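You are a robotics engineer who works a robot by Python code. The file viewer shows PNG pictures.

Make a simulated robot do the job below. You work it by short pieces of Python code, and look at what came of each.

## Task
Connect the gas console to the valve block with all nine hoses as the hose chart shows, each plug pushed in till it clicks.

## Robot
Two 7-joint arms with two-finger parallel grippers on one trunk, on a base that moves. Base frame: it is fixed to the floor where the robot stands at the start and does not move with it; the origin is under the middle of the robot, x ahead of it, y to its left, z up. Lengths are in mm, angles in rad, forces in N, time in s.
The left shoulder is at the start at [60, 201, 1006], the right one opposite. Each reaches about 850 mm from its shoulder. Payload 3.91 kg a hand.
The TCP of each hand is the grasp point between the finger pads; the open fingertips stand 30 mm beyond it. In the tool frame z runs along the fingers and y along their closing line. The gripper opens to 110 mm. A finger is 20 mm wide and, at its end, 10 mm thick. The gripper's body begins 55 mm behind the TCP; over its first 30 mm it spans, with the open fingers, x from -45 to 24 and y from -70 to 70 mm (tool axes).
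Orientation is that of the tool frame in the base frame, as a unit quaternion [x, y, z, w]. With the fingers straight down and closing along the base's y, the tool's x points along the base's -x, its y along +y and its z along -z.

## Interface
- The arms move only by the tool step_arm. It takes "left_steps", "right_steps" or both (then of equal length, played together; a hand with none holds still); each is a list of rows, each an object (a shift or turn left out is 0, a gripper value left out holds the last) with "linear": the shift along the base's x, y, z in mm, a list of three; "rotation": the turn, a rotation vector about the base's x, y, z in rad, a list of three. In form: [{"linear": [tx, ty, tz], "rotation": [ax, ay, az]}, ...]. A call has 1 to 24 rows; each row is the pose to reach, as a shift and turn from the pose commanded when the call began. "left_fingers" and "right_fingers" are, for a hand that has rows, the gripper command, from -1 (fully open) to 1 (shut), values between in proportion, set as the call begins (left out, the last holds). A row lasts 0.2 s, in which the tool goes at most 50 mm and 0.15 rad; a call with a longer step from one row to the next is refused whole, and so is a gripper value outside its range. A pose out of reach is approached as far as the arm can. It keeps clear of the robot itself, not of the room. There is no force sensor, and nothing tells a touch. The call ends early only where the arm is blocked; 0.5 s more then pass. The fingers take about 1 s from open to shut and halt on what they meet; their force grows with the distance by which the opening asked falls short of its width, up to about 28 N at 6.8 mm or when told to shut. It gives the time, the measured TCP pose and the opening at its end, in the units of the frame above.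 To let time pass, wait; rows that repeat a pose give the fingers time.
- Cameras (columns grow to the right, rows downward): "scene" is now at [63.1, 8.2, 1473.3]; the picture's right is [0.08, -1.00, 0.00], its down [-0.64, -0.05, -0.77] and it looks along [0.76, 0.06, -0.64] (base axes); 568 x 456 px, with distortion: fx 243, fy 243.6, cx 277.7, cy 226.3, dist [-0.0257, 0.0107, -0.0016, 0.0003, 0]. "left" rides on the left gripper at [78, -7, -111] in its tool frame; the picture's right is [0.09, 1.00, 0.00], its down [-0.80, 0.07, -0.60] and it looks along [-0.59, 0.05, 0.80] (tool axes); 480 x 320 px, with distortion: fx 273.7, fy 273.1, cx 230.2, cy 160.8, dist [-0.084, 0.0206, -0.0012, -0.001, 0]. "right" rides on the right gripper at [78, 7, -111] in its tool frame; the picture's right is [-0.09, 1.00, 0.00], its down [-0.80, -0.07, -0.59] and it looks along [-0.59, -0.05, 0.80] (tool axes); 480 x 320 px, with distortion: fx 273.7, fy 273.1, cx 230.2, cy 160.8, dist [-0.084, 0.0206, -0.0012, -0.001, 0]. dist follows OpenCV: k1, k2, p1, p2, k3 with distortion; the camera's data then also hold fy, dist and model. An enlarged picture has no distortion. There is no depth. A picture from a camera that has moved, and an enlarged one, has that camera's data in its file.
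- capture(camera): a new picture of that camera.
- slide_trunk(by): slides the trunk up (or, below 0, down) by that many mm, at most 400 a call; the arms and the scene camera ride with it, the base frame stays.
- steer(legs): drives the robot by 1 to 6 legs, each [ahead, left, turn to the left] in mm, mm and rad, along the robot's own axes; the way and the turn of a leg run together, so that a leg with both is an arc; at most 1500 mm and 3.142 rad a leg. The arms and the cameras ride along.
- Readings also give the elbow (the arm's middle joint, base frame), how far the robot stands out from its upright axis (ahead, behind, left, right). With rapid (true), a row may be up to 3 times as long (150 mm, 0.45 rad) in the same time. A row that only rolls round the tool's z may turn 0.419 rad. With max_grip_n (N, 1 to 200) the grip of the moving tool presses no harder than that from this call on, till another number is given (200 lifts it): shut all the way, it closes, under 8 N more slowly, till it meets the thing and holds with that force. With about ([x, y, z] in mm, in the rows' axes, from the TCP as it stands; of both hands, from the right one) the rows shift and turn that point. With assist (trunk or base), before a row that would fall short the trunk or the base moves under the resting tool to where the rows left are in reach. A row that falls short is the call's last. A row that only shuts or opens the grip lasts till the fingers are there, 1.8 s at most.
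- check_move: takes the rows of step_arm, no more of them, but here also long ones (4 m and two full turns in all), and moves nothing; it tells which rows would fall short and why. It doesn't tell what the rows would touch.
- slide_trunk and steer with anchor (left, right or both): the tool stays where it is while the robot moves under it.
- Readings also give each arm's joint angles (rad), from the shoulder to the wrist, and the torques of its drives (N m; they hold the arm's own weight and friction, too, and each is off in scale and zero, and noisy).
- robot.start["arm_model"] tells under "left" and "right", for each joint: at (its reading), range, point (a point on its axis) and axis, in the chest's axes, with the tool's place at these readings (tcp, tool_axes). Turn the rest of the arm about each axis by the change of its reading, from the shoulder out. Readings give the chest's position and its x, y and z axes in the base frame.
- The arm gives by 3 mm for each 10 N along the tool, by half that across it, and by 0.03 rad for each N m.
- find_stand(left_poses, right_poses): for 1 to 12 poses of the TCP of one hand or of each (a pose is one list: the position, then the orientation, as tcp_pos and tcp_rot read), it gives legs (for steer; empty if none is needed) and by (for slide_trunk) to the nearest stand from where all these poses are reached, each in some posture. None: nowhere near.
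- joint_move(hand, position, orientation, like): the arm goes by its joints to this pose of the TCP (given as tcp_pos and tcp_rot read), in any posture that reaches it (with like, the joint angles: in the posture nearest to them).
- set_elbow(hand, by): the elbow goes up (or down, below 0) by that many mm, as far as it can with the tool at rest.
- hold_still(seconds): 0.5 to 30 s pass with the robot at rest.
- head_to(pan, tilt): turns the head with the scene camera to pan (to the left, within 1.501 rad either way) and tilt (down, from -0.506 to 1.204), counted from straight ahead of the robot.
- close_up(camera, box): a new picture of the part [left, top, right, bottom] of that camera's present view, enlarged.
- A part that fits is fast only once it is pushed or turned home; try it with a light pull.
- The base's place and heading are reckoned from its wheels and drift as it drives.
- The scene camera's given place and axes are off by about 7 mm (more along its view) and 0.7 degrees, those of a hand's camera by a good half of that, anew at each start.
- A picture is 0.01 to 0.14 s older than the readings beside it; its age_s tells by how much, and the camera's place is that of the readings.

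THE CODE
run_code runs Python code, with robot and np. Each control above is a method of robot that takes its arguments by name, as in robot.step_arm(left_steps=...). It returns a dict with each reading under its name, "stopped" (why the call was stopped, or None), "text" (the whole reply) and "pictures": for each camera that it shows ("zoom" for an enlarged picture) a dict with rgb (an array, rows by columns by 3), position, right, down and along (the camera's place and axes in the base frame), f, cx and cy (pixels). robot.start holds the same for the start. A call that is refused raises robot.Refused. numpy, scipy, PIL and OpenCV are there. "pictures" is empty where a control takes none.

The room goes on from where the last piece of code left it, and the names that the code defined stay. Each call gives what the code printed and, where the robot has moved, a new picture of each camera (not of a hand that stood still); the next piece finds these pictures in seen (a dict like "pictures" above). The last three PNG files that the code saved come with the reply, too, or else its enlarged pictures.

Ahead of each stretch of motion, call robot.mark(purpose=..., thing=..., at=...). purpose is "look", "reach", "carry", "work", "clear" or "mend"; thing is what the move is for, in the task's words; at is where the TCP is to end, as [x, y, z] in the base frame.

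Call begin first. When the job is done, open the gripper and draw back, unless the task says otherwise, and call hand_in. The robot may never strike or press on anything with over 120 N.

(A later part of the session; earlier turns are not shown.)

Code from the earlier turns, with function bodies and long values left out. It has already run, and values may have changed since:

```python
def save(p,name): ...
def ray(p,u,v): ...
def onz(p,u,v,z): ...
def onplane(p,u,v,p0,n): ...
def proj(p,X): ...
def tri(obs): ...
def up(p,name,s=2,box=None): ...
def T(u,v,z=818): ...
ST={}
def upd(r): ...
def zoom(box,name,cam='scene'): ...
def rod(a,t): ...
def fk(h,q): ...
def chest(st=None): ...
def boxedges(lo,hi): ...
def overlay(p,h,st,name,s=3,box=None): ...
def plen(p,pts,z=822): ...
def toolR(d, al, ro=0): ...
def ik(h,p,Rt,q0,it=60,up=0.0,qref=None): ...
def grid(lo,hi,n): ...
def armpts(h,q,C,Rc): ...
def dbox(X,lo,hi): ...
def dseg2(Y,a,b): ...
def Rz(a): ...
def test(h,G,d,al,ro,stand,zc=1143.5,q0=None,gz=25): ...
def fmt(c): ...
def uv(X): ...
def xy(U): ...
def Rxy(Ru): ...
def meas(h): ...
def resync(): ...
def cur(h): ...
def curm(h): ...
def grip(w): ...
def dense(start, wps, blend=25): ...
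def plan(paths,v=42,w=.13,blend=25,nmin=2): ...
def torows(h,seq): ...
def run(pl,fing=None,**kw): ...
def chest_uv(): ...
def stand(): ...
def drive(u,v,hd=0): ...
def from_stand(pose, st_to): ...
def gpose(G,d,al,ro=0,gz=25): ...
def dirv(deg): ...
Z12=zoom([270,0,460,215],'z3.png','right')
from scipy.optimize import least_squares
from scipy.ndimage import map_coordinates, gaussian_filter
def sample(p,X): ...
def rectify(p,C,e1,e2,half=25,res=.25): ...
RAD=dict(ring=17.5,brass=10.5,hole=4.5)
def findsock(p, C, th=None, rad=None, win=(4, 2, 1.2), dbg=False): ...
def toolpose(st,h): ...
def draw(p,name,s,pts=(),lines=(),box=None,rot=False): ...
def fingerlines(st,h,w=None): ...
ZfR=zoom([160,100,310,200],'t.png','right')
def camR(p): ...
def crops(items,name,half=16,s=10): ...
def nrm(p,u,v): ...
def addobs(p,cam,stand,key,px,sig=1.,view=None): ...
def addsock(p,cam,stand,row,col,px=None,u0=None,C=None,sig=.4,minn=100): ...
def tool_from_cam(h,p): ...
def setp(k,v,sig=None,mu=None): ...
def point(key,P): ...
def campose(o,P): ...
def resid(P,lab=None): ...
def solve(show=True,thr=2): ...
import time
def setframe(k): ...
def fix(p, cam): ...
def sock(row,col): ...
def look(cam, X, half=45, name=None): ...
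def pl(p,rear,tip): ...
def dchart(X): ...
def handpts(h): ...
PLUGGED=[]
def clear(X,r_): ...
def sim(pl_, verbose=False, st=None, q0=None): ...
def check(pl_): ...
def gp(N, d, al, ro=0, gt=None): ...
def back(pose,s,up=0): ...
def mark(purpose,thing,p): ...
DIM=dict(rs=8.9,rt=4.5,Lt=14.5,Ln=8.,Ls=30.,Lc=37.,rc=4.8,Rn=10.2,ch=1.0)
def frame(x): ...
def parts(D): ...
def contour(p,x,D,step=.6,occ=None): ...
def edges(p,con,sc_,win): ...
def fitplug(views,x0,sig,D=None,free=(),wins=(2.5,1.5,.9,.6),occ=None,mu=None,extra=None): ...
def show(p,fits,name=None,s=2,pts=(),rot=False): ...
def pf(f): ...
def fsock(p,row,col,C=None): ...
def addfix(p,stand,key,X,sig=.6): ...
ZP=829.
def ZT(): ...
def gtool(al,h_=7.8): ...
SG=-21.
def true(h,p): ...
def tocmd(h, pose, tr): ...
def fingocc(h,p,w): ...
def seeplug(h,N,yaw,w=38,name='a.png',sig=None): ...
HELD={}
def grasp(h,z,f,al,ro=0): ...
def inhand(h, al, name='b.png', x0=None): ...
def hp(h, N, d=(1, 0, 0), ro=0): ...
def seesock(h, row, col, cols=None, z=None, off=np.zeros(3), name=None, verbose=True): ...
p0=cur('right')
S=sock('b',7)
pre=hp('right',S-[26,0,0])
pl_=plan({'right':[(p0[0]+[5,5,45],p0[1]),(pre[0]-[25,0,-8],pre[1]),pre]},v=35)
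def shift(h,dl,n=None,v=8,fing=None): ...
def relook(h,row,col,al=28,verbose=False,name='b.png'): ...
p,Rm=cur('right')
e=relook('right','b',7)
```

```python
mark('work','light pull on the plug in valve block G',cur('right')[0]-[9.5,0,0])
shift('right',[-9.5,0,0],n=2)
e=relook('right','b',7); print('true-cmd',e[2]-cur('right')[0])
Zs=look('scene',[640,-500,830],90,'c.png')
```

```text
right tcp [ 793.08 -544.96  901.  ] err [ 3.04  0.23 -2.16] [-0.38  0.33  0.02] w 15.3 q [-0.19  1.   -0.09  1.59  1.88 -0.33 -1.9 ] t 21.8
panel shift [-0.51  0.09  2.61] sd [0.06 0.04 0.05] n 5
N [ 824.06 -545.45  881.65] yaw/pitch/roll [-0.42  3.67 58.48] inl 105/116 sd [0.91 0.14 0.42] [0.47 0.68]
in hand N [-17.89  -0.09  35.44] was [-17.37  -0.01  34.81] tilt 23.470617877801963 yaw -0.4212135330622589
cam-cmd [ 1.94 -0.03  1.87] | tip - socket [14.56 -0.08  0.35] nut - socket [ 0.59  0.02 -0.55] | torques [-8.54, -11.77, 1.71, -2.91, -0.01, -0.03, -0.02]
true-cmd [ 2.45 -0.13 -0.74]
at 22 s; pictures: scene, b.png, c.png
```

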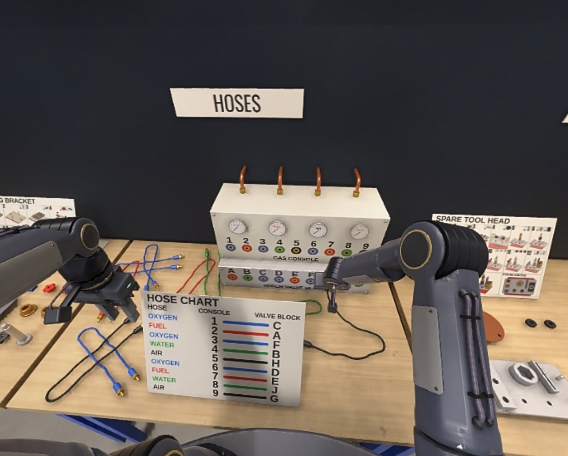

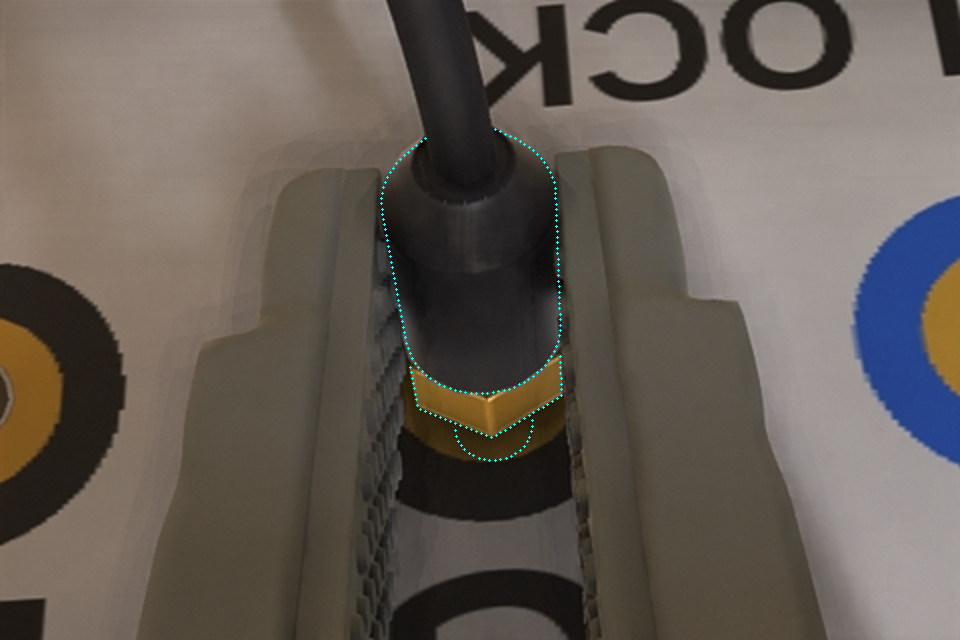

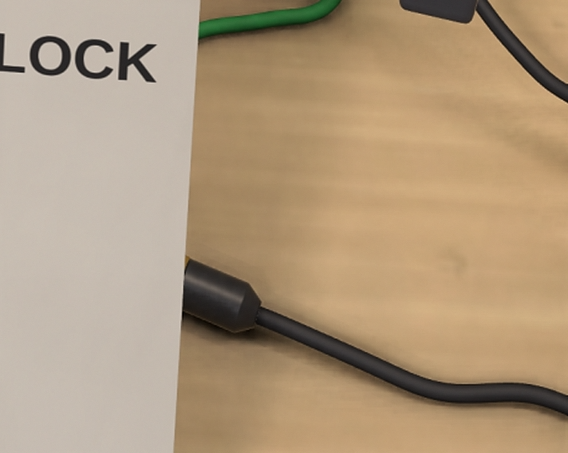

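```python
def rough(p,rear,front,Lfront=None):
    # rear: end of the cone; front: any point on the axis farther ahead
    a=onz(p,*rear,ZP); b=onz(p,*front,ZP); d=(b-a)/np.linalg.norm(b-a); return a+d*36.5,np.degrees(np.arctan2(d[1],d[0]))
N,yaw=rough(Zs,(259,315),(186,285)); print(N,yaw)
def release(h,w=36):
    run({h:[cur(h)]},fing={h:grip(w)})
PLUGGED.append(('b',7))
g=gp(N,dirv(yaw),32); p0=cur('right'); b=back(p0,45)
pl_=plan({'right':[(b[0]+[-5,0,5],b[1]),back(g,38,45),back(g,38)]},v=38); sim(pl_)
if check(pl_):
    mark('clear','black air hose plug in G',b[0]); release('right',38)
    mark('reach','black air hose, plug for console 9',g[0]); run(pl_)
    z,f=seeplug('right',N,yaw)
    zz=look('scene',sock('b',7)-[15,0,0],40); fG=fitplug([zz],np.r_[sock('b',7),0,0,0],[3,3,3,.1,.1,.5]); print(pf(fG),sock('b',7)); show(zz,[],'c.png')
```

```text
[ 621.87 -455.03  829.  ] 71.12050904077618
13 rows: r.chart=31@8 r.con=65@0 r.table=96@12 r.wall=250@0 r.plugs=84@0 r.ik=-0@4 r.lim=21@12 b.arms=293@0
every row is in reach
right tcp [ 789.64 -545.82  901.2 ] err [-0.4  -0.64 -1.96] [-0.41 -0.03 -0.08] w 38.1 q [-0.21  1.   -0.11  1.61  1.85 -0.31 -1.86] t 22.5
right tcp [ 605.36 -506.3   885.  ] err [ 0.64 -1.11  0.83] [-0.27 -0.08 -0.24] w 38.1 q [ 0.18  0.87  0.18  2.09  1.11  0.06 -2.47] t 25.6
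N [ 622.01 -456.02  829.05] yaw/pitch/roll [70.78  0.34 50.79] inl 169/182 sd [0.2  0.47 0.26] [0.24 0.43]
N [ 823.82 -545.56  880.66] yaw/pitch/roll [ 1.27  9.8  -0.22] inl 148/192 sd [1.56 0.38 1.94] [0.38 0.91] [ 823.99 -545.57  879.58]
at 26 s; pictures: scene, right, a.png, c.png
```

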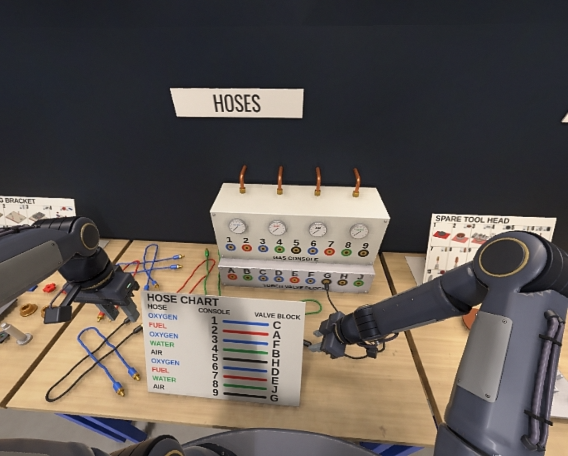

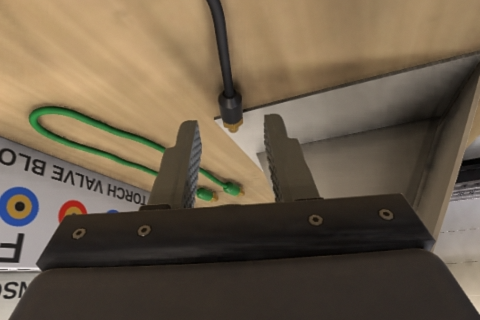

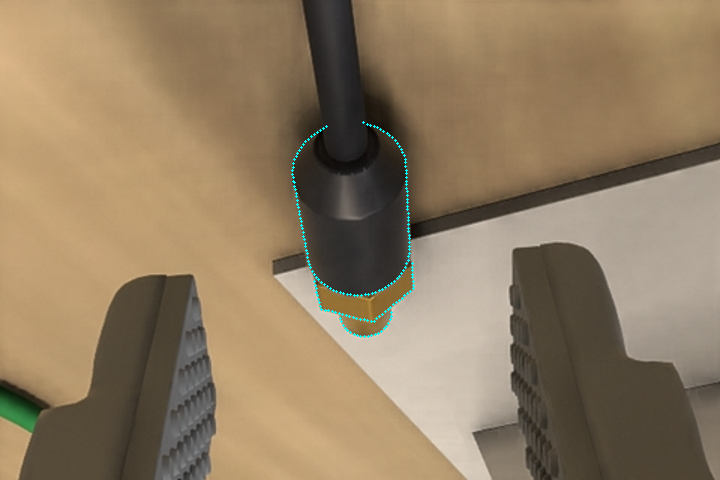

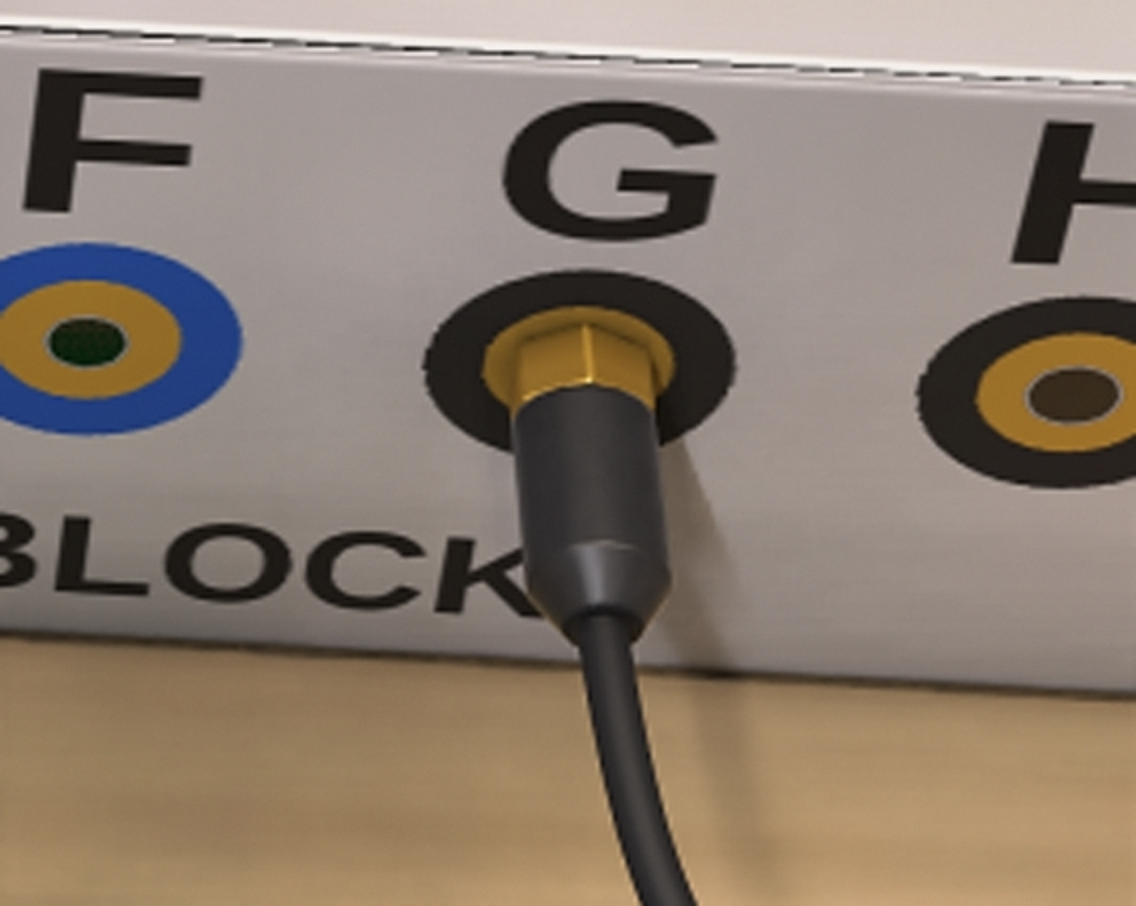

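```python
_contour=contour
def contour(p,x,D,step=.6,occ=None):
    out,sc_=_contour(p,x,D,step,occ)
    if D.get('notip'): out=[c for c in out if c[0]!='tip']
    return out,sc_
def seated(cam,row,col,name='c.png',t=None):
    S=sock(row,col)
    if t is None: t,_=seesock(cam,row,col,verbose=False)
    zz=look(cam,S+t-[15,0,0],36); D=dict(DIM,notip=1)
    fs=[fitplug([zz],np.r_[S+t,0,pi_,ro],[3,.7,.7,.1,.15,.6],D=D,mu=np.r_[S+t,0,0,ro]) for ro in(0,.5) for pi_ in(0,.1)]
    f=max(fs,key=lambda f:f['inl']); print(row,col,'nut-socket',f['N']-S-t,pf(f)); show(zz,[f],name); return f
fG=seated('scene','b',7)
```

```text
panel shift [-0.96 -0.24  0.29] sd [0.21 0.06 0.27] n 4
b 7 nut-socket [-1.02  0.14  0.04] N [ 822.02 -545.67  879.92] yaw/pitch/roll [-0.3   0.67 -0.82] inl 158/176 sd [0.59 0.17 0.67] [0.38 1.06]
at 26 s; pictures: c.png
```

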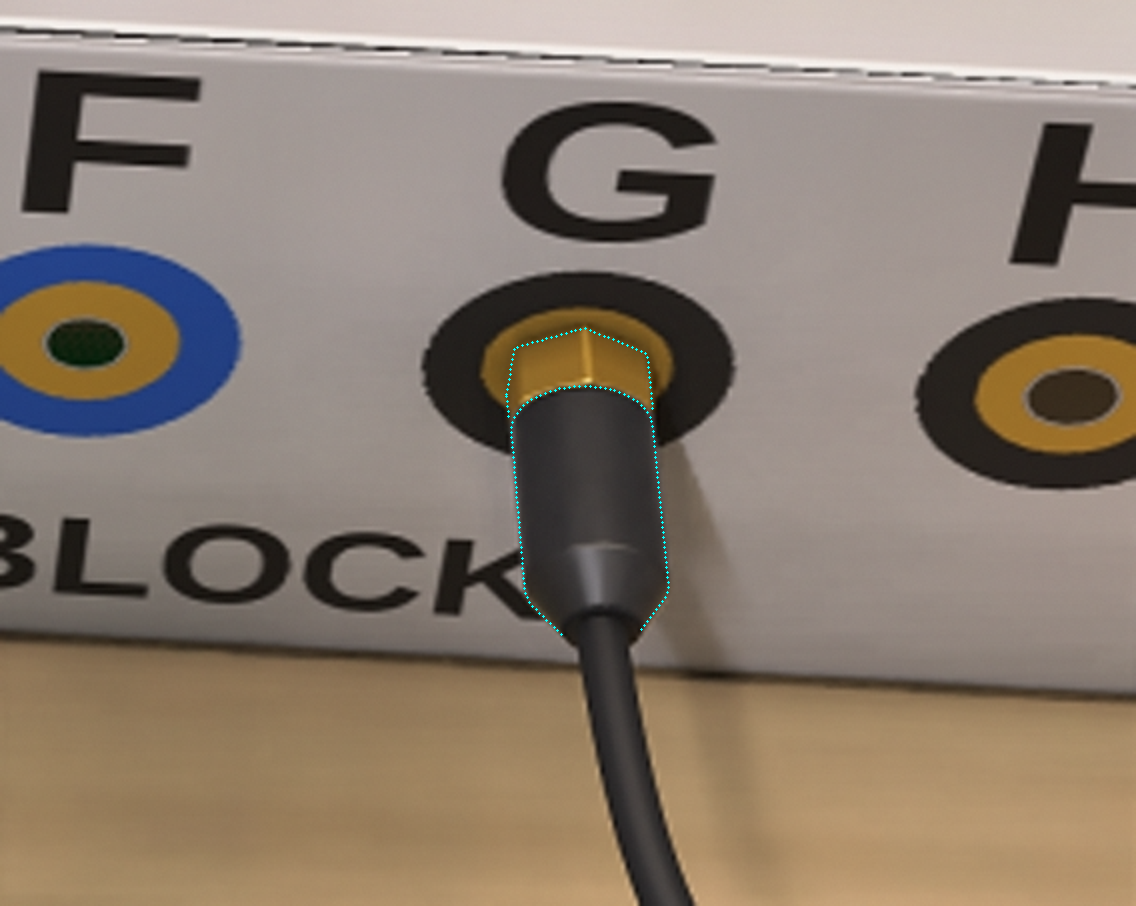

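```python
grasp('right',z,f,32)
zi,fi=inhand('right',32,name='a.png')
p0=cur('right'); S=sock('c',9); pre=hp('right',S-[26,0,0])
pl_=plan({'right':[(p0[0]+[-8,-25,45],p0[1]),(pre[0]-[45,0,0],pre[1]),pre]},v=40,blend=40); sim(pl_)
if 14<ST['right_grip_width']<17.5 and check(pl_):
    mark('carry','black air hose plug to console 9',hp('right',S)[0]); run(pl_)
    e=relook('right','c',9,verbose=True); print('true-cmd',e[2]-cur('right')[0])
```

```text
4 rows: r.chart=19@3 r.con=154@3 r.table=62@3 r.wall=372@3 r.plugs=120@3 r.ik=-0@1 r.lim=50@1 b.arms=293@3
right tcp [ 613.57 -486.79  852.  ] err [ 1.4  -2.07  1.43] [-0.12 -0.01  0.04] w 38.1 q [ 0.28  1.03  0.32  2.02  1.07 -0.07 -2.48] t 26.8
right tcp [ 613.57 -486.47  852.4 ] err [ 1.4  -1.75  1.83] [-0.26  0.04  0.04] w 15.6 q [ 0.28  1.03  0.31  2.02  1.07 -0.07 -2.48] t 27.5
N [ 624.25 -455.84  829.25] yaw/pitch/roll [70.78  0.47 50.14] inl 97/100 sd [0.35 0.87 0.38] [0.38 0.5 ]
in hand N [-14.83   0.04  36.44] was [-15.73   0.    36.88] tilt 31.674741836580306 yaw -0.1199877920801399
13 rows: r.chart=29@0 r.con=40@12 r.table=78@0 r.wall=230@12 r.plugs=125@0 r.ik=-0@2 r.lim=53@0 b.arms=285@12
every row is in reach
right tcp [ 804.86 -662.65 1018.1 ] err [-1.61 -0.59 -0.06] [-0.58  0.15 -0.09] w 15.5 q [-0.6   0.92 -0.99  1.62  1.02  0.45 -0.88] t 30.6
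   c 7 [ 0.    0.58 -1.27] 180 0.1 [18.32 11.23]
   c 8 [ 0.    0.26 -1.28] 180 0.1 [18.26 11.25]
   c 9 [ 0.   -0.48 -0.31] 74 0.2 [17.23 10.5 ]
panel shift [-1.76 -0.31 -0.52] sd [0.18 0.08 0.08] n 3
N [ 835.91 -662.22  995.6 ] yaw/pitch/roll [-0.02 -0.33 50.4 ] inl 85/96 sd [0.97 0.13 0.41] [0.42 0.53]
in hand N [-14.79   0.09  36.36] was [-14.83   0.04  36.44] tilt 31.870113592615187 yaw 0.08595172490641792
cam-cmd [-2.19 -0.    0.7 ] | tip - socket [-12.57   0.11   1.1 ] nut - socket [-26.57   0.11   1.18] | torques [-7.38, -9.62, -1.58, -5.98, 0.49, -0.63, -0.1]
true-cmd [-0.43  0.31  1.21]
at 31 s; pictures: scene, right, a.png, b.png
```

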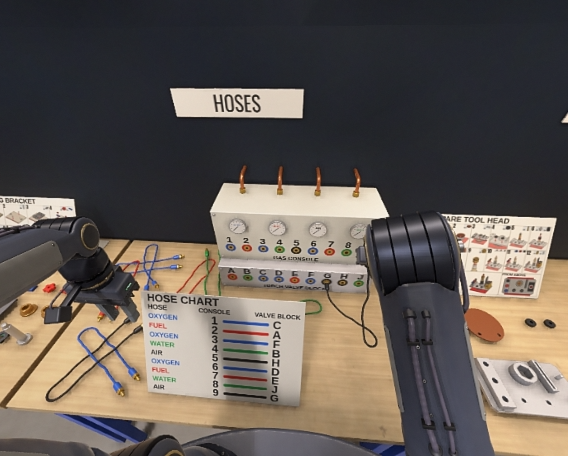

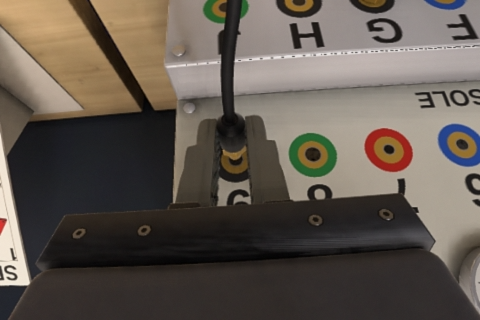

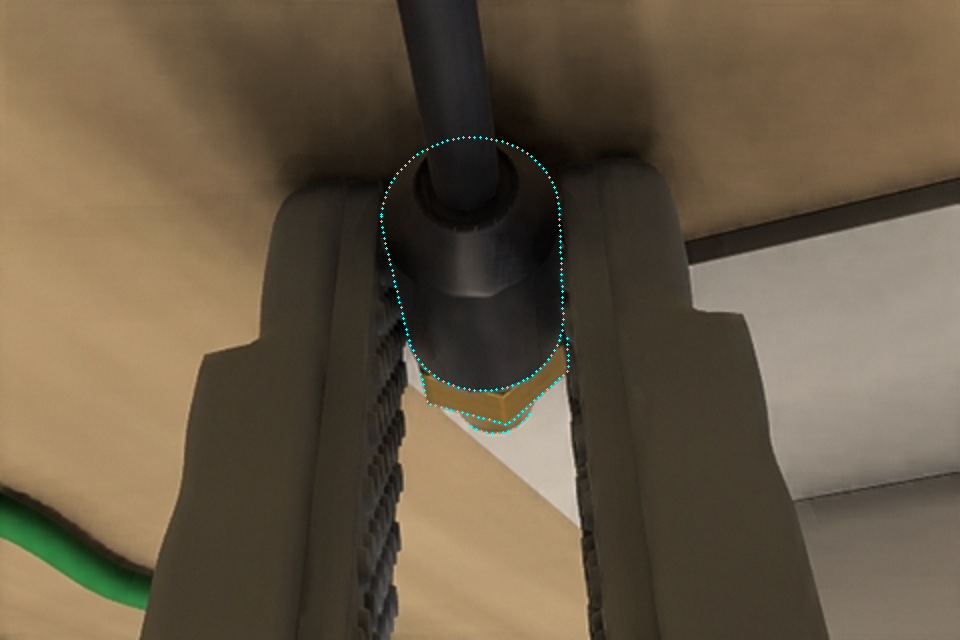

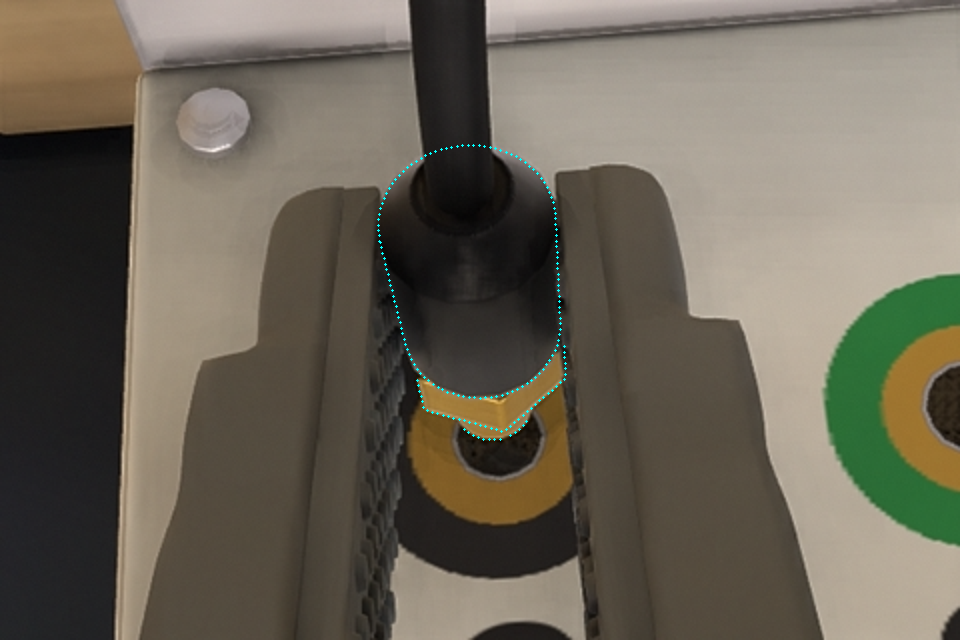

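```python
def relook(h,row,col,verbose=False,name='b.png',inside=False,cols=None):
    t,obs=seesock(h,row,col,verbose=verbose,cols=cols,off=LASTT.get(h,np.zeros(3)))
    if inside: DIM['notip']=1
    try: zi,fi=inhand(h,28,x0=HELD[h],name=name)
    finally: DIM.pop('notip',None)
    S=sock(row,col)+t; lag=true(h,zi)[0]-t-cur(h)[0]
    print('>> tip - socket',fi['N']+14*fi['d']-S,'nut - socket',fi['N']-S,'true-cmd',lag,'| torques',ST[h+'_joint torques'])
    return dict(n=fi['N']-S,d=fi['d'],lag=lag,tip=fi['N']+14*fi['d']-S,t=t)
LASTT={}
def insert(h,row,col,e,thing,over=4.,cols=None):
    p,Rm=cur(h); c=np.array([0,-e['tip'][1],-e['tip'][2]]); s=-e['tip'][0]
    mark('work',thing,p+c+[s+14,0,0])
    run({h:[(p+c+[a,0,0],Rm) for a in(s*.35,s*.75,s+1,s+5)]})
    e1=relook(h,row,col,inside=True,cols=cols); dl=e1['lag']-e['lag']
    if dl[0]<-2.8 or e1['n'][0]<-12.3: print('NOT ENTERED',dl); return False,e1
    return press(h,row,col,e,e1,thing,over,cols)
def press(h,row,col,e,e1,thing,over=4.,cols=None):
    shift(h,[9+over,0,0],n=4)
    e2=relook(h,row,col,inside=True,cols=cols); dl=e2['lag']-e['lag']
    if e2['n'][0]<-2.2: print('NOT HOME',dl); return False,e2
    mark('work','light pull: '+thing,cur(h)[0]+[dl[0]-3,0,0])
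    shift(h,[dl[0]-3,0,0],n=2)
    e3=relook(h,row,col,inside=True,cols=cols); dl3=e3['lag']-e['lag']
    ok=dl3[0]>1.7 and e3['n'][0]>-2.2; print('HOLDS' if ok else 'LOOSE?','push lag',dl,'pull lag',dl3)
    if ok and (row,col) not in PLUGGED: PLUGGED.append((row,col))
    return ok,e3
e=relook('right','c',9)
ok,e3=insert('right','c',9,e,'black air hose plug into console 9')
```

```text
panel shift [-1.72 -0.31 -0.49] sd [0.18 0.08 0.08] n 3
N [ 835.86 -662.22  995.62] yaw/pitch/roll [-0.03 -0.3  -9.42] inl 85/98 sd [0.96 0.13 0.41] [0.41 0.53]
in hand N [-14.75   0.08  36.32] was [-14.79   0.09  36.36] tilt 31.831852276130128 yaw 0.07516276904469364
>> tip - socket [-12.65   0.1    1.11] nut - socket [-26.65   0.11   1.18] true-cmd [-0.46  0.3   1.19] | torques [-7.38, -9.62, -1.58, -5.98, 0.49, -0.63, -0.1]
right tcp [ 822.09 -660.84 1018.2 ] err [-2.04  1.31  1.15] [-0.41  0.23  0.19] w 15.5 q [-0.57  0.96 -0.99  1.55  1.01  0.48 -0.83] t 32.2
panel shift [-1.04  0.49  0.95] sd [0.19 0.1  0.09] n 3
N [ 853.47 -661.41  996.11] yaw/pitch/roll [ 0.4  -0.69 -9.73] inl 82/94 sd [1.16 0.16 0.44] [0.54 0.87]
in hand N [-14.88   0.09  36.47] was [-14.75   0.08  36.32] tilt 32.10208074537535 yaw 0.21412250310125192
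>> tip - socket [4.28 0.23 0.06] nut - socket [-9.72  0.13  0.22] true-cmd [-1.33  0.23  1.47] | torques [-5.8, -10.11, -2.66, -7.97, 0.46, -1.42, -0.02]
right tcp [ 831.07 -662.01 1017.2 ] err [-6.06  0.14  0.15] [-0.33  0.7   0.19] w 15.5 q [-0.56  1.   -1.02  1.49  1.01  0.53 -0.81] t 33.4
panel shift [-2.01 -0.38  0.34] sd [0.2  0.11 0.11] n 3
N [ 861.72 -662.21  995.45] yaw/pitch/roll [ 0.46 -1.5  -9.55] inl 89/94 sd [1.15 0.16 0.44] [0.55 0.84]
in hand N [-15.02   0.09  36.7 ] was [-14.88   0.09  36.47] tilt 32.46847726814201 yaw 0.3704068611351461
>> tip - socket [13.49  0.3  -0.18] nut - socket [-0.51  0.19  0.19] true-cmd [-5.17  0.31  1.81] | torques [-6.37, -10.18, -3.02, -11.32, 1.21, -2.9, 0.01]
right tcp [ 830.88 -661.95 1016.8 ] err [ 1.46  0.21 -0.25] [-0.48 -0.01  0.31] w 15.5 q [-0.57  0.98 -1.    1.52  1.02  0.5  -0.83] t 34.0
panel shift [-0.39 -0.25  0.16] sd [0.17 0.09 0.09] n 3
N [ 863.17 -662.19  995.16] yaw/pitch/roll [ 0.49 -0.51 50.34] inl 89/96 sd [1.15 0.16 0.43] [0.53 0.84]
in hand N [-15.13   0.09  36.79] was [-15.02   0.09  36.7 ] tilt 32.21786827848852 yaw 0.4744109274832353
>> tip - socket [13.32  0.2  -0.06] nut - socket [-0.68  0.08  0.06] true-cmd [1.92 0.28 1.3 ] | torques [-6.1, -9.93, -2.53, -4.27, 0.03, -0.26, -0.02]
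HOLDS push lag [-4.7   0.01  0.62] pull lag [ 2.39 -0.03  0.11]
at 34 s; pictures: scene, right, b.png
```

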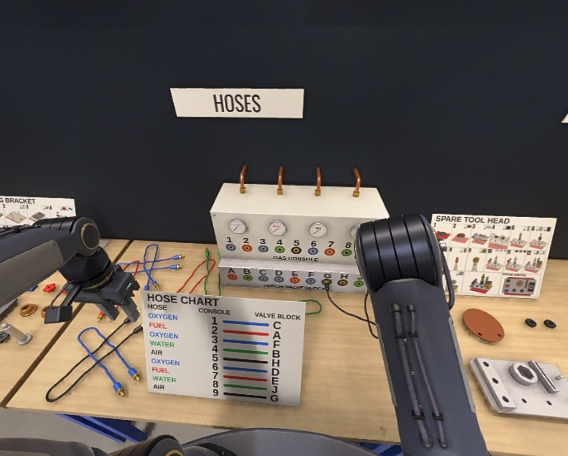

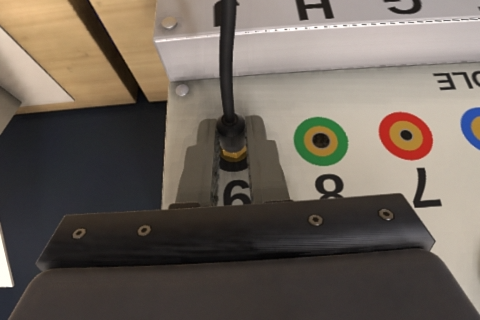

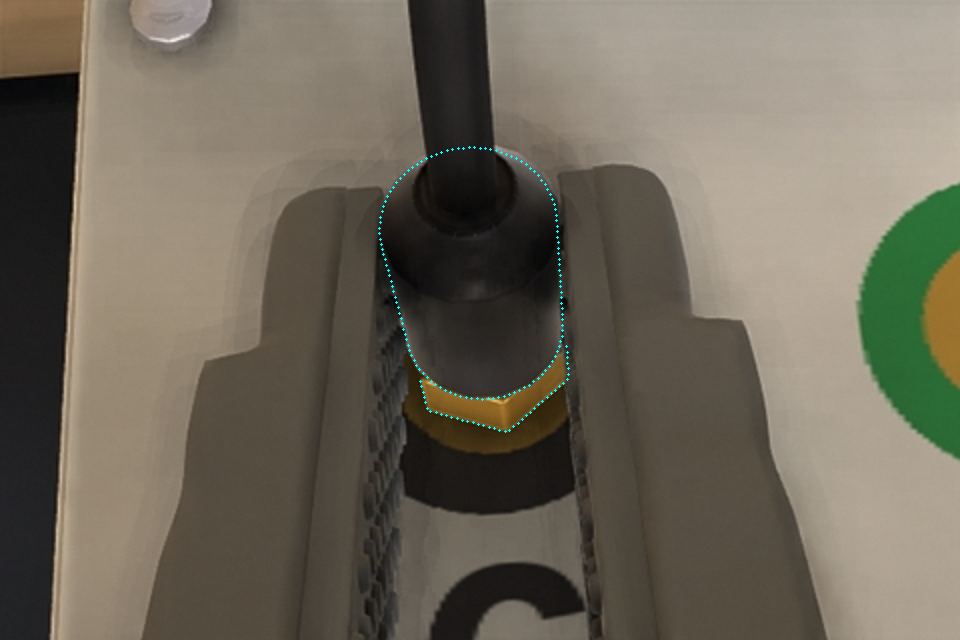

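```python
fZ12=fix(Z12,'right'); fZR=fix(ZfR,'right')
up(Z12,'a.png',6,(150,160,250,230))
Na,ya=rough(fZR,(1127/2.5,213/2.5),(1195/2.5,257/2.5)); print(Na,ya)
f=fitplug([fZ12],np.r_[Na,np.radians(ya),0,0],[8,8,.3,.2,.03,.5],wins=(4,3,2)); print(pf(f))
print([onz(fZR,a/2.5,b/2.5,ZP) for a,b in((1012,272),(1065,297),(820,180),(410,0))])
```

```text
[ 698.99 -253.95  829.  ] 94.77973238568778
N [ 696.55 -257.12  828.99] yaw/pitch/roll [96.81  0.76 14.12] inl 151/167 sd [0.61 1.21 0.3 ] [1.75 1.32]
[array([ 741.52, -279.09,  829.  ]), array([ 737.6 , -252.82,  829.  ]), array([ 753.66, -363.67,  829.  ]), array([ 777.34, -495.41,  829.  ])]
at 34 s; pictures: a.png
```

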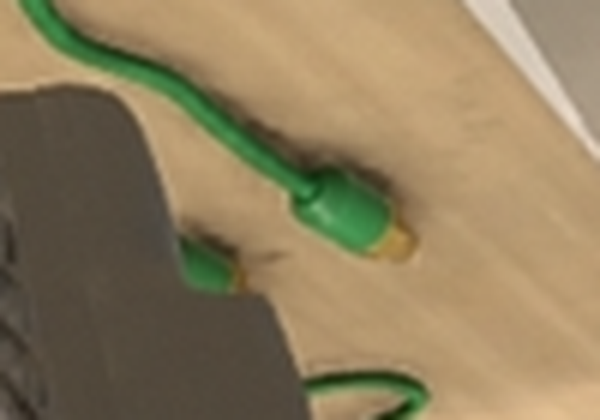

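```python
p0=cur('right'); b=back(p0,50)
for N,yaw,al in(((696.5,-257,ZP),97,28),((737,-250,ZP),98,28),((737,-250,ZP),98,35)):
    g=gp(N,dirv(yaw),al); mid=gp(np.array([718,-440,950]),dirv(80),al)
    pl_=plan({'right':[b,mid,back(g,38,25),back(g,38),g]},v=40,blend=40); Q=sim(pl_); print(Q['right']); check(pl_)
```

```text
19 rows: r.chart=14@18 r.con=27@0 r.table=70@18 r.wall=217@0 r.plugs=78@7 r.ik=-0@15 r.lim=69@18 b.arms=255@18
[-0.57  1.37 -0.28  1.23  0.72  0.67 -1.78]
every row is in reach
19 rows: r.chart=23@18 r.con=9@18 r.table=70@18 r.wall=217@0 r.plugs=79@7 r.ik=-0@8 r.lim=60@18 b.arms=253@18
[-0.53  1.46 -0.32  1.    0.67  0.81 -1.7 ]
every row is in reach
19 rows: r.chart=22@18 r.con=7@17 r.table=56@18 r.wall=217@0 r.plugs=76@7 r.ik=-0@7 r.lim=61@18 b.arms=264@18
[-0.47  1.45 -0.28  1.02  0.79  0.81 -1.86]
every row is in reach
at 34 s; pictures: scene
```

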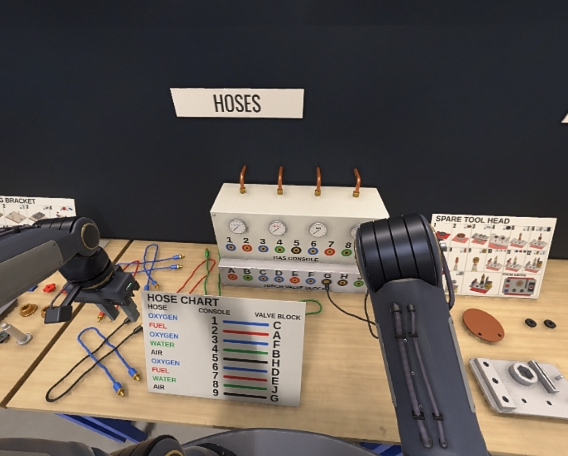

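```python
NAMES=['body']*63+['nose']*18+['flange','link1','link2','wrist','cam','brkt']+[f'fore{i}' for i in range(10)]+[f'upper{i}' for i in range(6)]
def detail(h,q,st=None):
    C,Rc=chest_uv()
    if st is not None: C=np.array([st[0]+2,st[1],C[2]]); Rc=Rz(np.radians(st[2]))
    X,r_=armpts(h,q,C,Rc); d=dchart(X)-r_; o={}
    for n,v in zip(NAMES,d): o[n]=min(o.get(n,1e9),v)
    return ' '.join(f'{k}={v:.0f}' for k,v in sorted(o.items(),key=lambda kv:kv[1])[:4])+f' | elbow {X[96].round()}'
print(uv(ST['right_elbow']),detail('right',ST['right_joint angles']))
for N,yaw,al,ro in(((696.5,-257,ZP),97,28,0),((696.5,-257,ZP),97,28,-5),((737,-250,ZP),98,28,0),((737,-250,ZP),98,28,5)):
    g=gp(N,dirv(yaw),al,ro); mid=gp(np.array([722,-440,950]),dirv(80),al)
    pl_=plan({'right':[b,mid,back(g,38,25),back(g,38),g]},v=40,blend=40); Q=sim(pl_); print(detail('right',Q['right']))
```

```text
[ 493.82 -550.84 1370.5 ] cam=197 fore3=199 fore2=200 fore4=202 | elbow [ 492. -551. 1370.]
19 rows: r.chart=14@18 r.con=27@0 r.table=70@18 r.wall=217@0 r.plugs=77@7 r.ik=-0@13 r.lim=69@18 b.arms=255@18
fore3=14 fore2=18 fore4=22 body=28 | elbow [ 534. -486. 1268.]
19 rows: r.chart=20@18 r.con=27@0 r.table=64@18 r.wall=217@0 r.plugs=77@7 r.ik=-0@5 r.lim=66@18 b.arms=254@18
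fore3=20 fore4=21 fore2=30 fore5=34 | elbow [ 538. -483. 1256.]
19 rows: r.chart=23@18 r.con=9@18 r.table=70@18 r.wall=217@0 r.plugs=77@7 r.ik=-0@4 r.lim=60@18 b.arms=253@18
fore4=23 fore5=27 fore3=32 fore6=39 | elbow [ 544. -482. 1238.]
19 rows: r.chart=21@18 r.con=18@18 r.table=64@18 r.wall=217@0 r.plugs=77@7 r.ik=-0@1 r.lim=64@18 b.arms=254@18
fore4=21 fore3=23 fore5=31 fore2=36 | elbow [ 540. -484. 1251.]
at 34 s; pictures: none, as the robot has not moved
```

```python
def gp(N,d,al,ro=0,gt=None,w=36):
    Rt=toolR(d,al,ro); d=np.array(d,float)/np.linalg.norm(d)
    return np.array(N,float)+SG*d-Rt@(gtool(al,7.8-.8*w/2*abs(np.sin(np.radians(ro)))) if gt is None else gt),Rt
N=np.array([737,-250,ZP]); yaw=98
g=gp(N,dirv(yaw),31,5); mid=gp(np.array([725,-440,960]),dirv(80),31)
pl_=plan({'right':[b,mid,back(g,38,25),back(g,38)]},v=40,blend=40); Q=sim(pl_)
mark('clear','black air hose plug in 9',b[0]); release('right',36)
mark('reach','green water hose, plug for valve block J',g[0]); run(pl_)
print(detail('right',ST['right_joint angles']))
z,f=seeplug('right',N,yaw,w=36)
fG=seated('scene','c',9)
```

```text
18 rows: r.chart=41@17 r.con=18@17 r.table=95@17 r.wall=217@0 r.plugs=77@7 r.ik=-0@0 r.lim=75@17 b.arms=267@17
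right tcp [ 828.9  -663.19 1016.9 ] err [-0.53 -1.03 -0.15] [-0.16 -0.03  0.02] w 35.7 q [-0.56  0.98 -0.99  1.52  1.02  0.5  -0.84] t 34.8
right tcp [ 739.77 -300.83  885.  ] err [ 0.43  1.45 -0.68] [-0.09 -0.18  0.14] w 35.7 q [-0.54  1.32 -0.34  1.2   0.82  0.72 -1.92] t 38.9
fore3=39 fore2=43 fore4=45 fore1=55 | elbow [ 534. -498. 1280.]
N [ 737.11 -255.5   829.01] yaw/pitch/roll [106.15   0.97  15.97] inl 60/78 sd [0.18 0.64 0.29] [0.5  0.87]
Traceback (most recent call last):
  File "code38", line 12, in <module>
    fG=seated('scene','c',9)
  File "code32", line 9, in seated
    if t is None: t,_=seesock(cam,row,col,verbose=False)
                      ~~~~~~~^^^^^^^^^^^^^^^^^^^^^^^^^^^
  File "code27", line 24, in seesock
    s=least_squares(f,off,loss='cauchy',f_scale=.7); sd=np.sqrt(np.diag(np.linalg.inv(s.jac.T@s.jac)))
  File "code27", line 23, in f
    return np.r_[np.concatenate(r),(t-off)/3]
                 ~~~~~~~~~~~~~~^^^
ValueError: need at least one array to concatenate
at 39 s; pictures: scene, right, a.png
```

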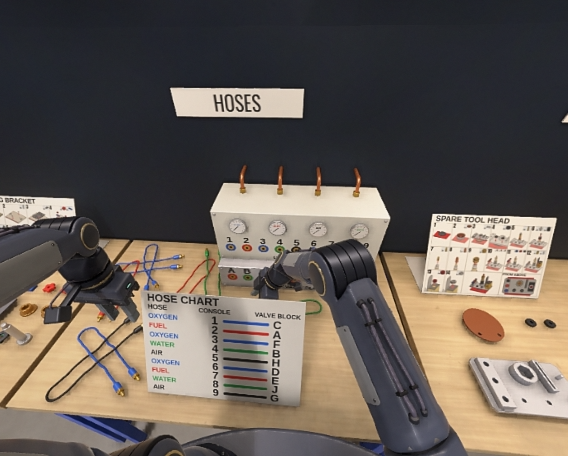

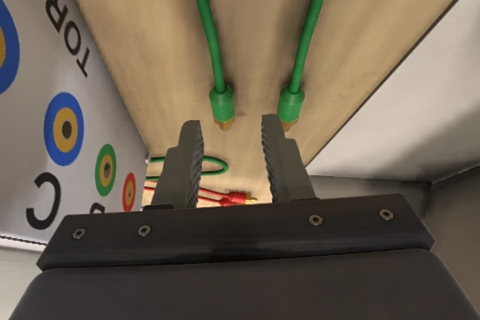

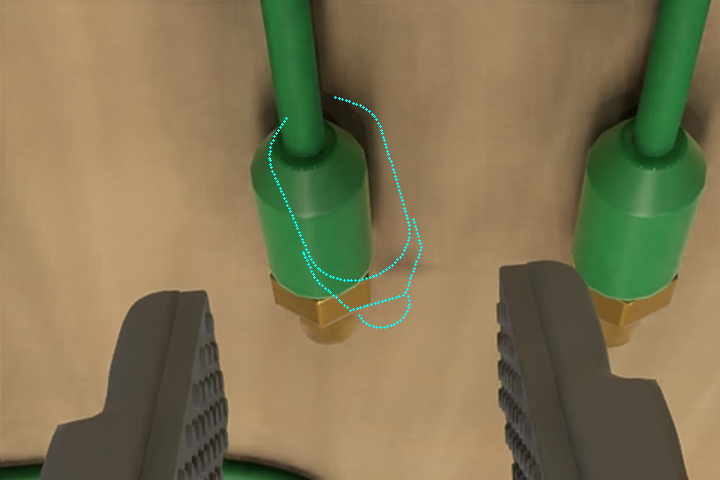

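```python
def escore(p,x,D,occ):
    con,sc_=contour(p,x,D,step=1.5,occ=occ)
    if len(con)<10: return 0
    if 'gr' not in p:
        im=gaussian_filter(p['rgb'].astype(float),(.5*sc_,.5*sc_,0)); im=np.concatenate([im*.5,(im[...,:1]-im[...,1:2])*1.2,(im[...,1:2]-im[...,2:])*1.2],-1); p['gr']=np.gradient(im,axis=(0,1))
    px=np.array([c[4] for c in con]); n=np.array([c[5] for c in con]); H,W=p['rgb'].shape[:2]
    i=np.clip(px[:,1].round().astype(int),0,H-1); j=np.clip(px[:,0].round().astype(int),0,W-1)
    g=np.linalg.norm(p['gr'][1][i,j]*n[:,:1]+p['gr'][0][i,j]*n[:,1:],axis=1); return np.sqrt(g).sum()
def seeplug(h,N,yaw,w=36,name='a.png',rng=8,dy=(0,),half=38,free=()):
    z=look(h,np.array(N)-10*dirv(yaw),half); occ=[fingocc(h,z,w)] if h!='scene' else [None]; c=[]
    for y_ in dy:
      for a in np.arange(-rng,rng+.1,2):
        for b_ in np.arange(-rng,rng+.1,1.33):
            x=np.r_[(np.array(N)+a*dirv(yaw)+b_*dirv(yaw+90))[:2],ZP,np.radians(yaw+y_),0,0]; c.append((escore(z,x,DIM,occ[0]),x))
    c.sort(key=lambda t:-t[0]); fs=[]
    for s_,x in c[:3]:
        for ro in(0,.5): fs.append(fitplug([z],x+[0,0,0,0,0,ro],[8,8,.2,.15,.02,.5],occ=occ,wins=(2,1.3,.9,.6)))
    f=max(fs,key=lambda f:f['inl'])
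    if free: f=fitplug([z],f['x'],[8,8,.2,.15,.02,.5],occ=occ,wins=(1.3,.9,.6),free=free); print({k:f['D'][k] for k in free})
    print(pf(f)); show(z,[f],name,1.5); return z,f
z2_,fN=seeplug('right',[696.5,-257,ZP],97,name='b.png')
t0=time.time(); z,f=seeplug('right',N,yaw,free=('rt','rs')); print(time.time()-t0)
```

```text
N [ 696.07 -256.08  829.1 ] yaw/pitch/roll [97.35  0.93  1.23] inl 133/143 sd [0.15 0.44 0.19] [0.39 0.66]
{'rt': np.float64(4.851932053003355), 'rs': np.float64(8.372482067838316)}
N [ 744.08 -249.64  829.14] yaw/pitch/roll [96.85  1.39 -2.72] inl 184/195 sd [0.08 0.4  0.2 ] [0.24 0.51]
5.907618761062622
at 39 s; pictures: b.png, a.png
```

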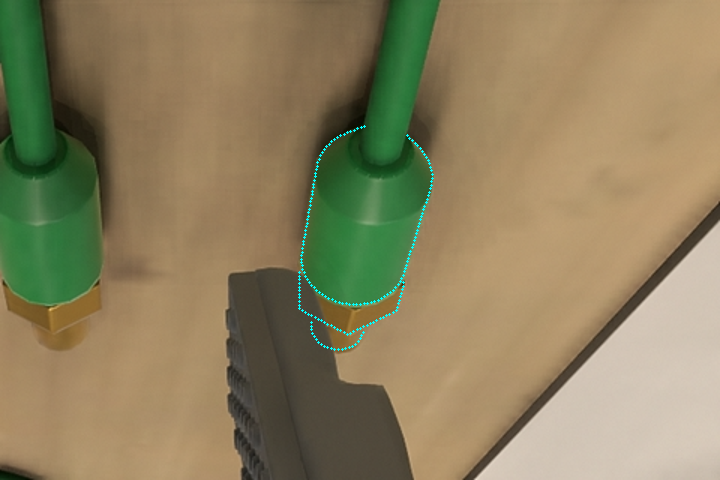

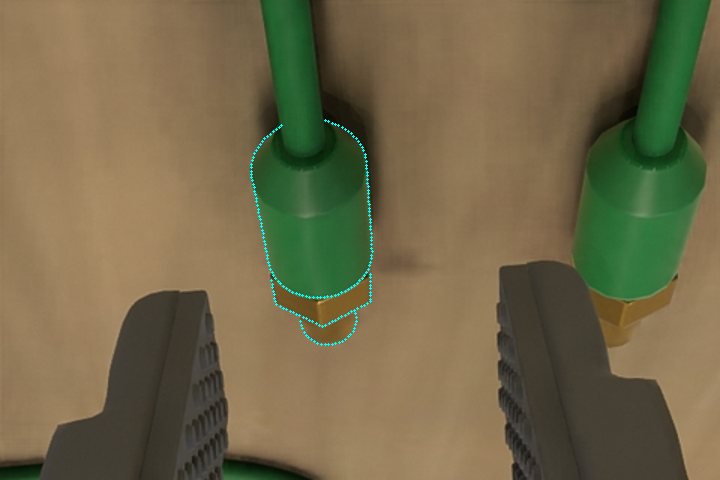

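```python
BZ={'right':[.06,0,.74,.7,-1.5,.9,-1.2,-1.4,.8,1.4,1.8,-.1,-.15,-.7],'left':[0,0]}
def steady(h,z,f):
    # the camera's given height is noisy: blend it with the commanded one, and slide the fit along its ray accordingly
    tr=true(h,z); BZ[h].append(tr[0][2]-cur(h)[0][2]); dz=.7*(cur(h)[0][2]+np.mean(BZ[h][-16:])-tr[0][2])
    o=z['position']+[0,0,dz]; D=f['N']-z['position']; N=o+D*(ZP-o[2])/D[2]
    return N,(tr[0]+[0,0,dz],tr[1])
def grasp(h,z,f,al,ro=0,w=36):
    N,tr=steady(h,z,f); yaw=np.degrees(f['x'][3]); g=gp(N,dirv(yaw),al,ro,w=w); c=tocmd(h,g,tr)
    pl_=plan({h:[back(c,16),c]},v=20,nmin=3,blend=10); sim(pl_); run(pl_)
    run({h:[c]},fing={h:1.})
DIM['rt']=5.; DIM['rs']=8.25
z,f=seeplug('right',f['N'],96.9,rng=1)
grasp('right',z,f,31,7)
zi,fi=inhand('right',31,name='a.png'); print(detail('right',ST['right_joint angles']))
Zs=look('scene',[760,-640,900],150,'c.png')
```

```text
N [ 744.08 -249.89  829.12] yaw/pitch/roll [96.92  0.85 -0.94] inl 167/194 sd [0.08 0.36 0.19] [0.25 0.39]
4 rows: r.chart=20@3 r.con=14@3 r.table=60@3 r.wall=232@3 r.plugs=92@0 r.ik=-0@0 r.lim=65@3 b.arms=256@3
right tcp [ 744.55 -284.08  854.  ] err [-0.29 -0.22  0.76] [-0.14  0.04  0.17] w 35.7 q [-0.54  1.41 -0.33  1.13  0.86  0.66 -1.94] t 40.0
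right tcp [ 744.17 -284.27  854.  ] err [-0.67 -0.41  0.76] [-0.25 -0.34  0.06] w 15.5 q [-0.54  1.41 -0.33  1.14  0.86  0.64 -1.95] t 40.8
N [ 744.17 -252.91  829.77] yaw/pitch/roll [97.2   0.05 58.24] inl 106/122 sd [0.12 0.92 0.39] [0.39 0.52]
in hand N [-14.95   0.2   37.8 ] was [-16.     0.    36.52] tilt 30.69174973599238 yaw 0.24818998374486959
fore4=21 fore3=22 fore5=32 fore2=34 | elbow [ 540. -485. 1255.]
at 41 s; pictures: scene, right, a.png, c.png
```

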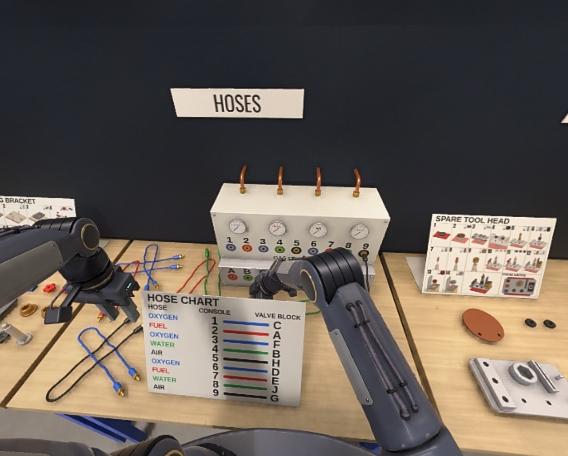

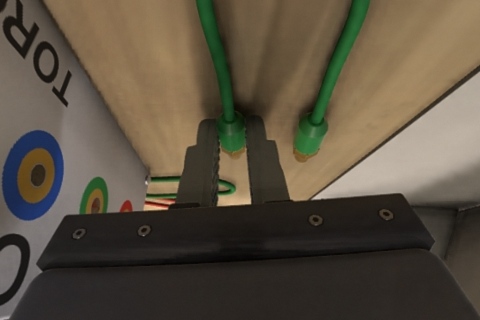

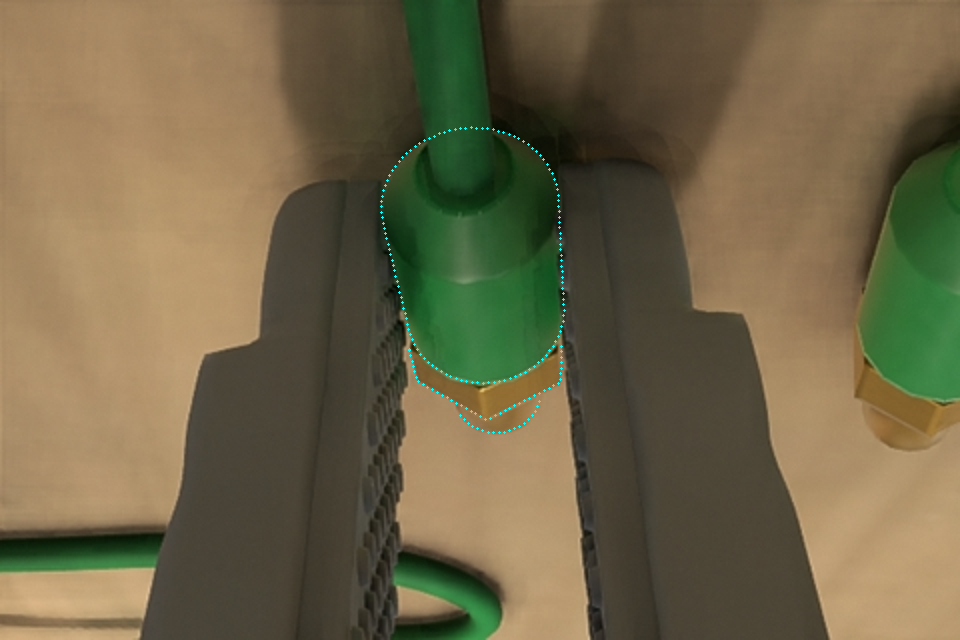

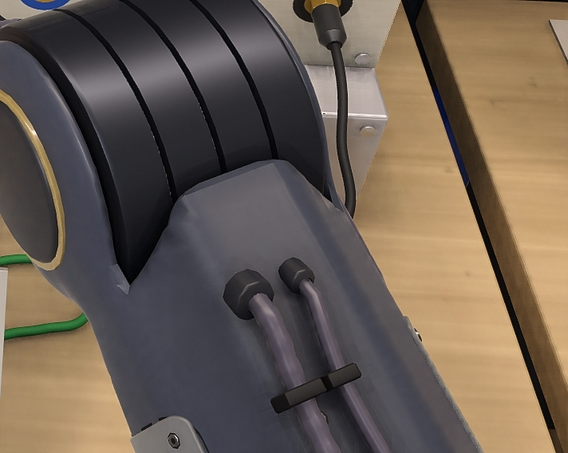

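```python
S=sock('b',9); h='right'; pre=hp(h,S-[26,0,0],ro=30)
pl_=plan({h:[hp(h,[738,-285,885],dirv(95),6),hp(h,[755,-470,925],dirv(55),15),hp(h,[790,-610,905],dirv(10),30),pre]},v=38,blend=40); Q=sim(pl_); print(Q[h])
if check(pl_):
    mark('carry','green water hose plug to valve block J',hp(h,S,ro=30)[0]); run(pl_)
    e=relook(h,'b',9,verbose=True)
```

```text
17 rows: r.chart=29@0 r.con=16@0 r.table=76@0 r.wall=234@0 r.plugs=43@16 r.ik=-0@14 r.lim=69@0 b.arms=258@0
[-0.19  1.02 -0.14  1.73  1.33 -0.71 -1.6 ]
every row is in reach
right tcp [ 765.76 -650.93  899.4 ] err [-0.08 -1.19 -1.82] [-0.26  0.12  0.02] w 15.5 q [-0.08  1.01 -0.01  1.73  1.28 -0.81 -1.64] t 44.7
   b 8 [ 0.   -0.01  1.11] 97 0.11 [18.19 11.11]
   b 9 [ 0.   -0.05  1.55] 81 0.18 [17.71 10.93]
panel shift [-0.77 -0.01  1.42] sd [0.4  0.07 0.16] n 2
N [ 799.82 -663.3   879.69] yaw/pitch/roll [ 0.8   0.01 37.05] inl 94/126 sd [0.92 0.25 0.34] [0.41 0.47]
in hand N [-15.91   0.25  38.65] was [-14.95   0.2   37.8 ] tilt 30.208012400267336 yaw 0.5046407818370683
>> tip - socket [-9.41 -1.09 -1.31] nut - socket [-23.41  -1.28  -1.31] true-cmd [ 1.36 -1.19 -1.04] | torques [-7.23, -11.77, 1.43, -3.79, -0.48, -0.62, -0.09]
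at 46 s; pictures: scene, right, b.png
```

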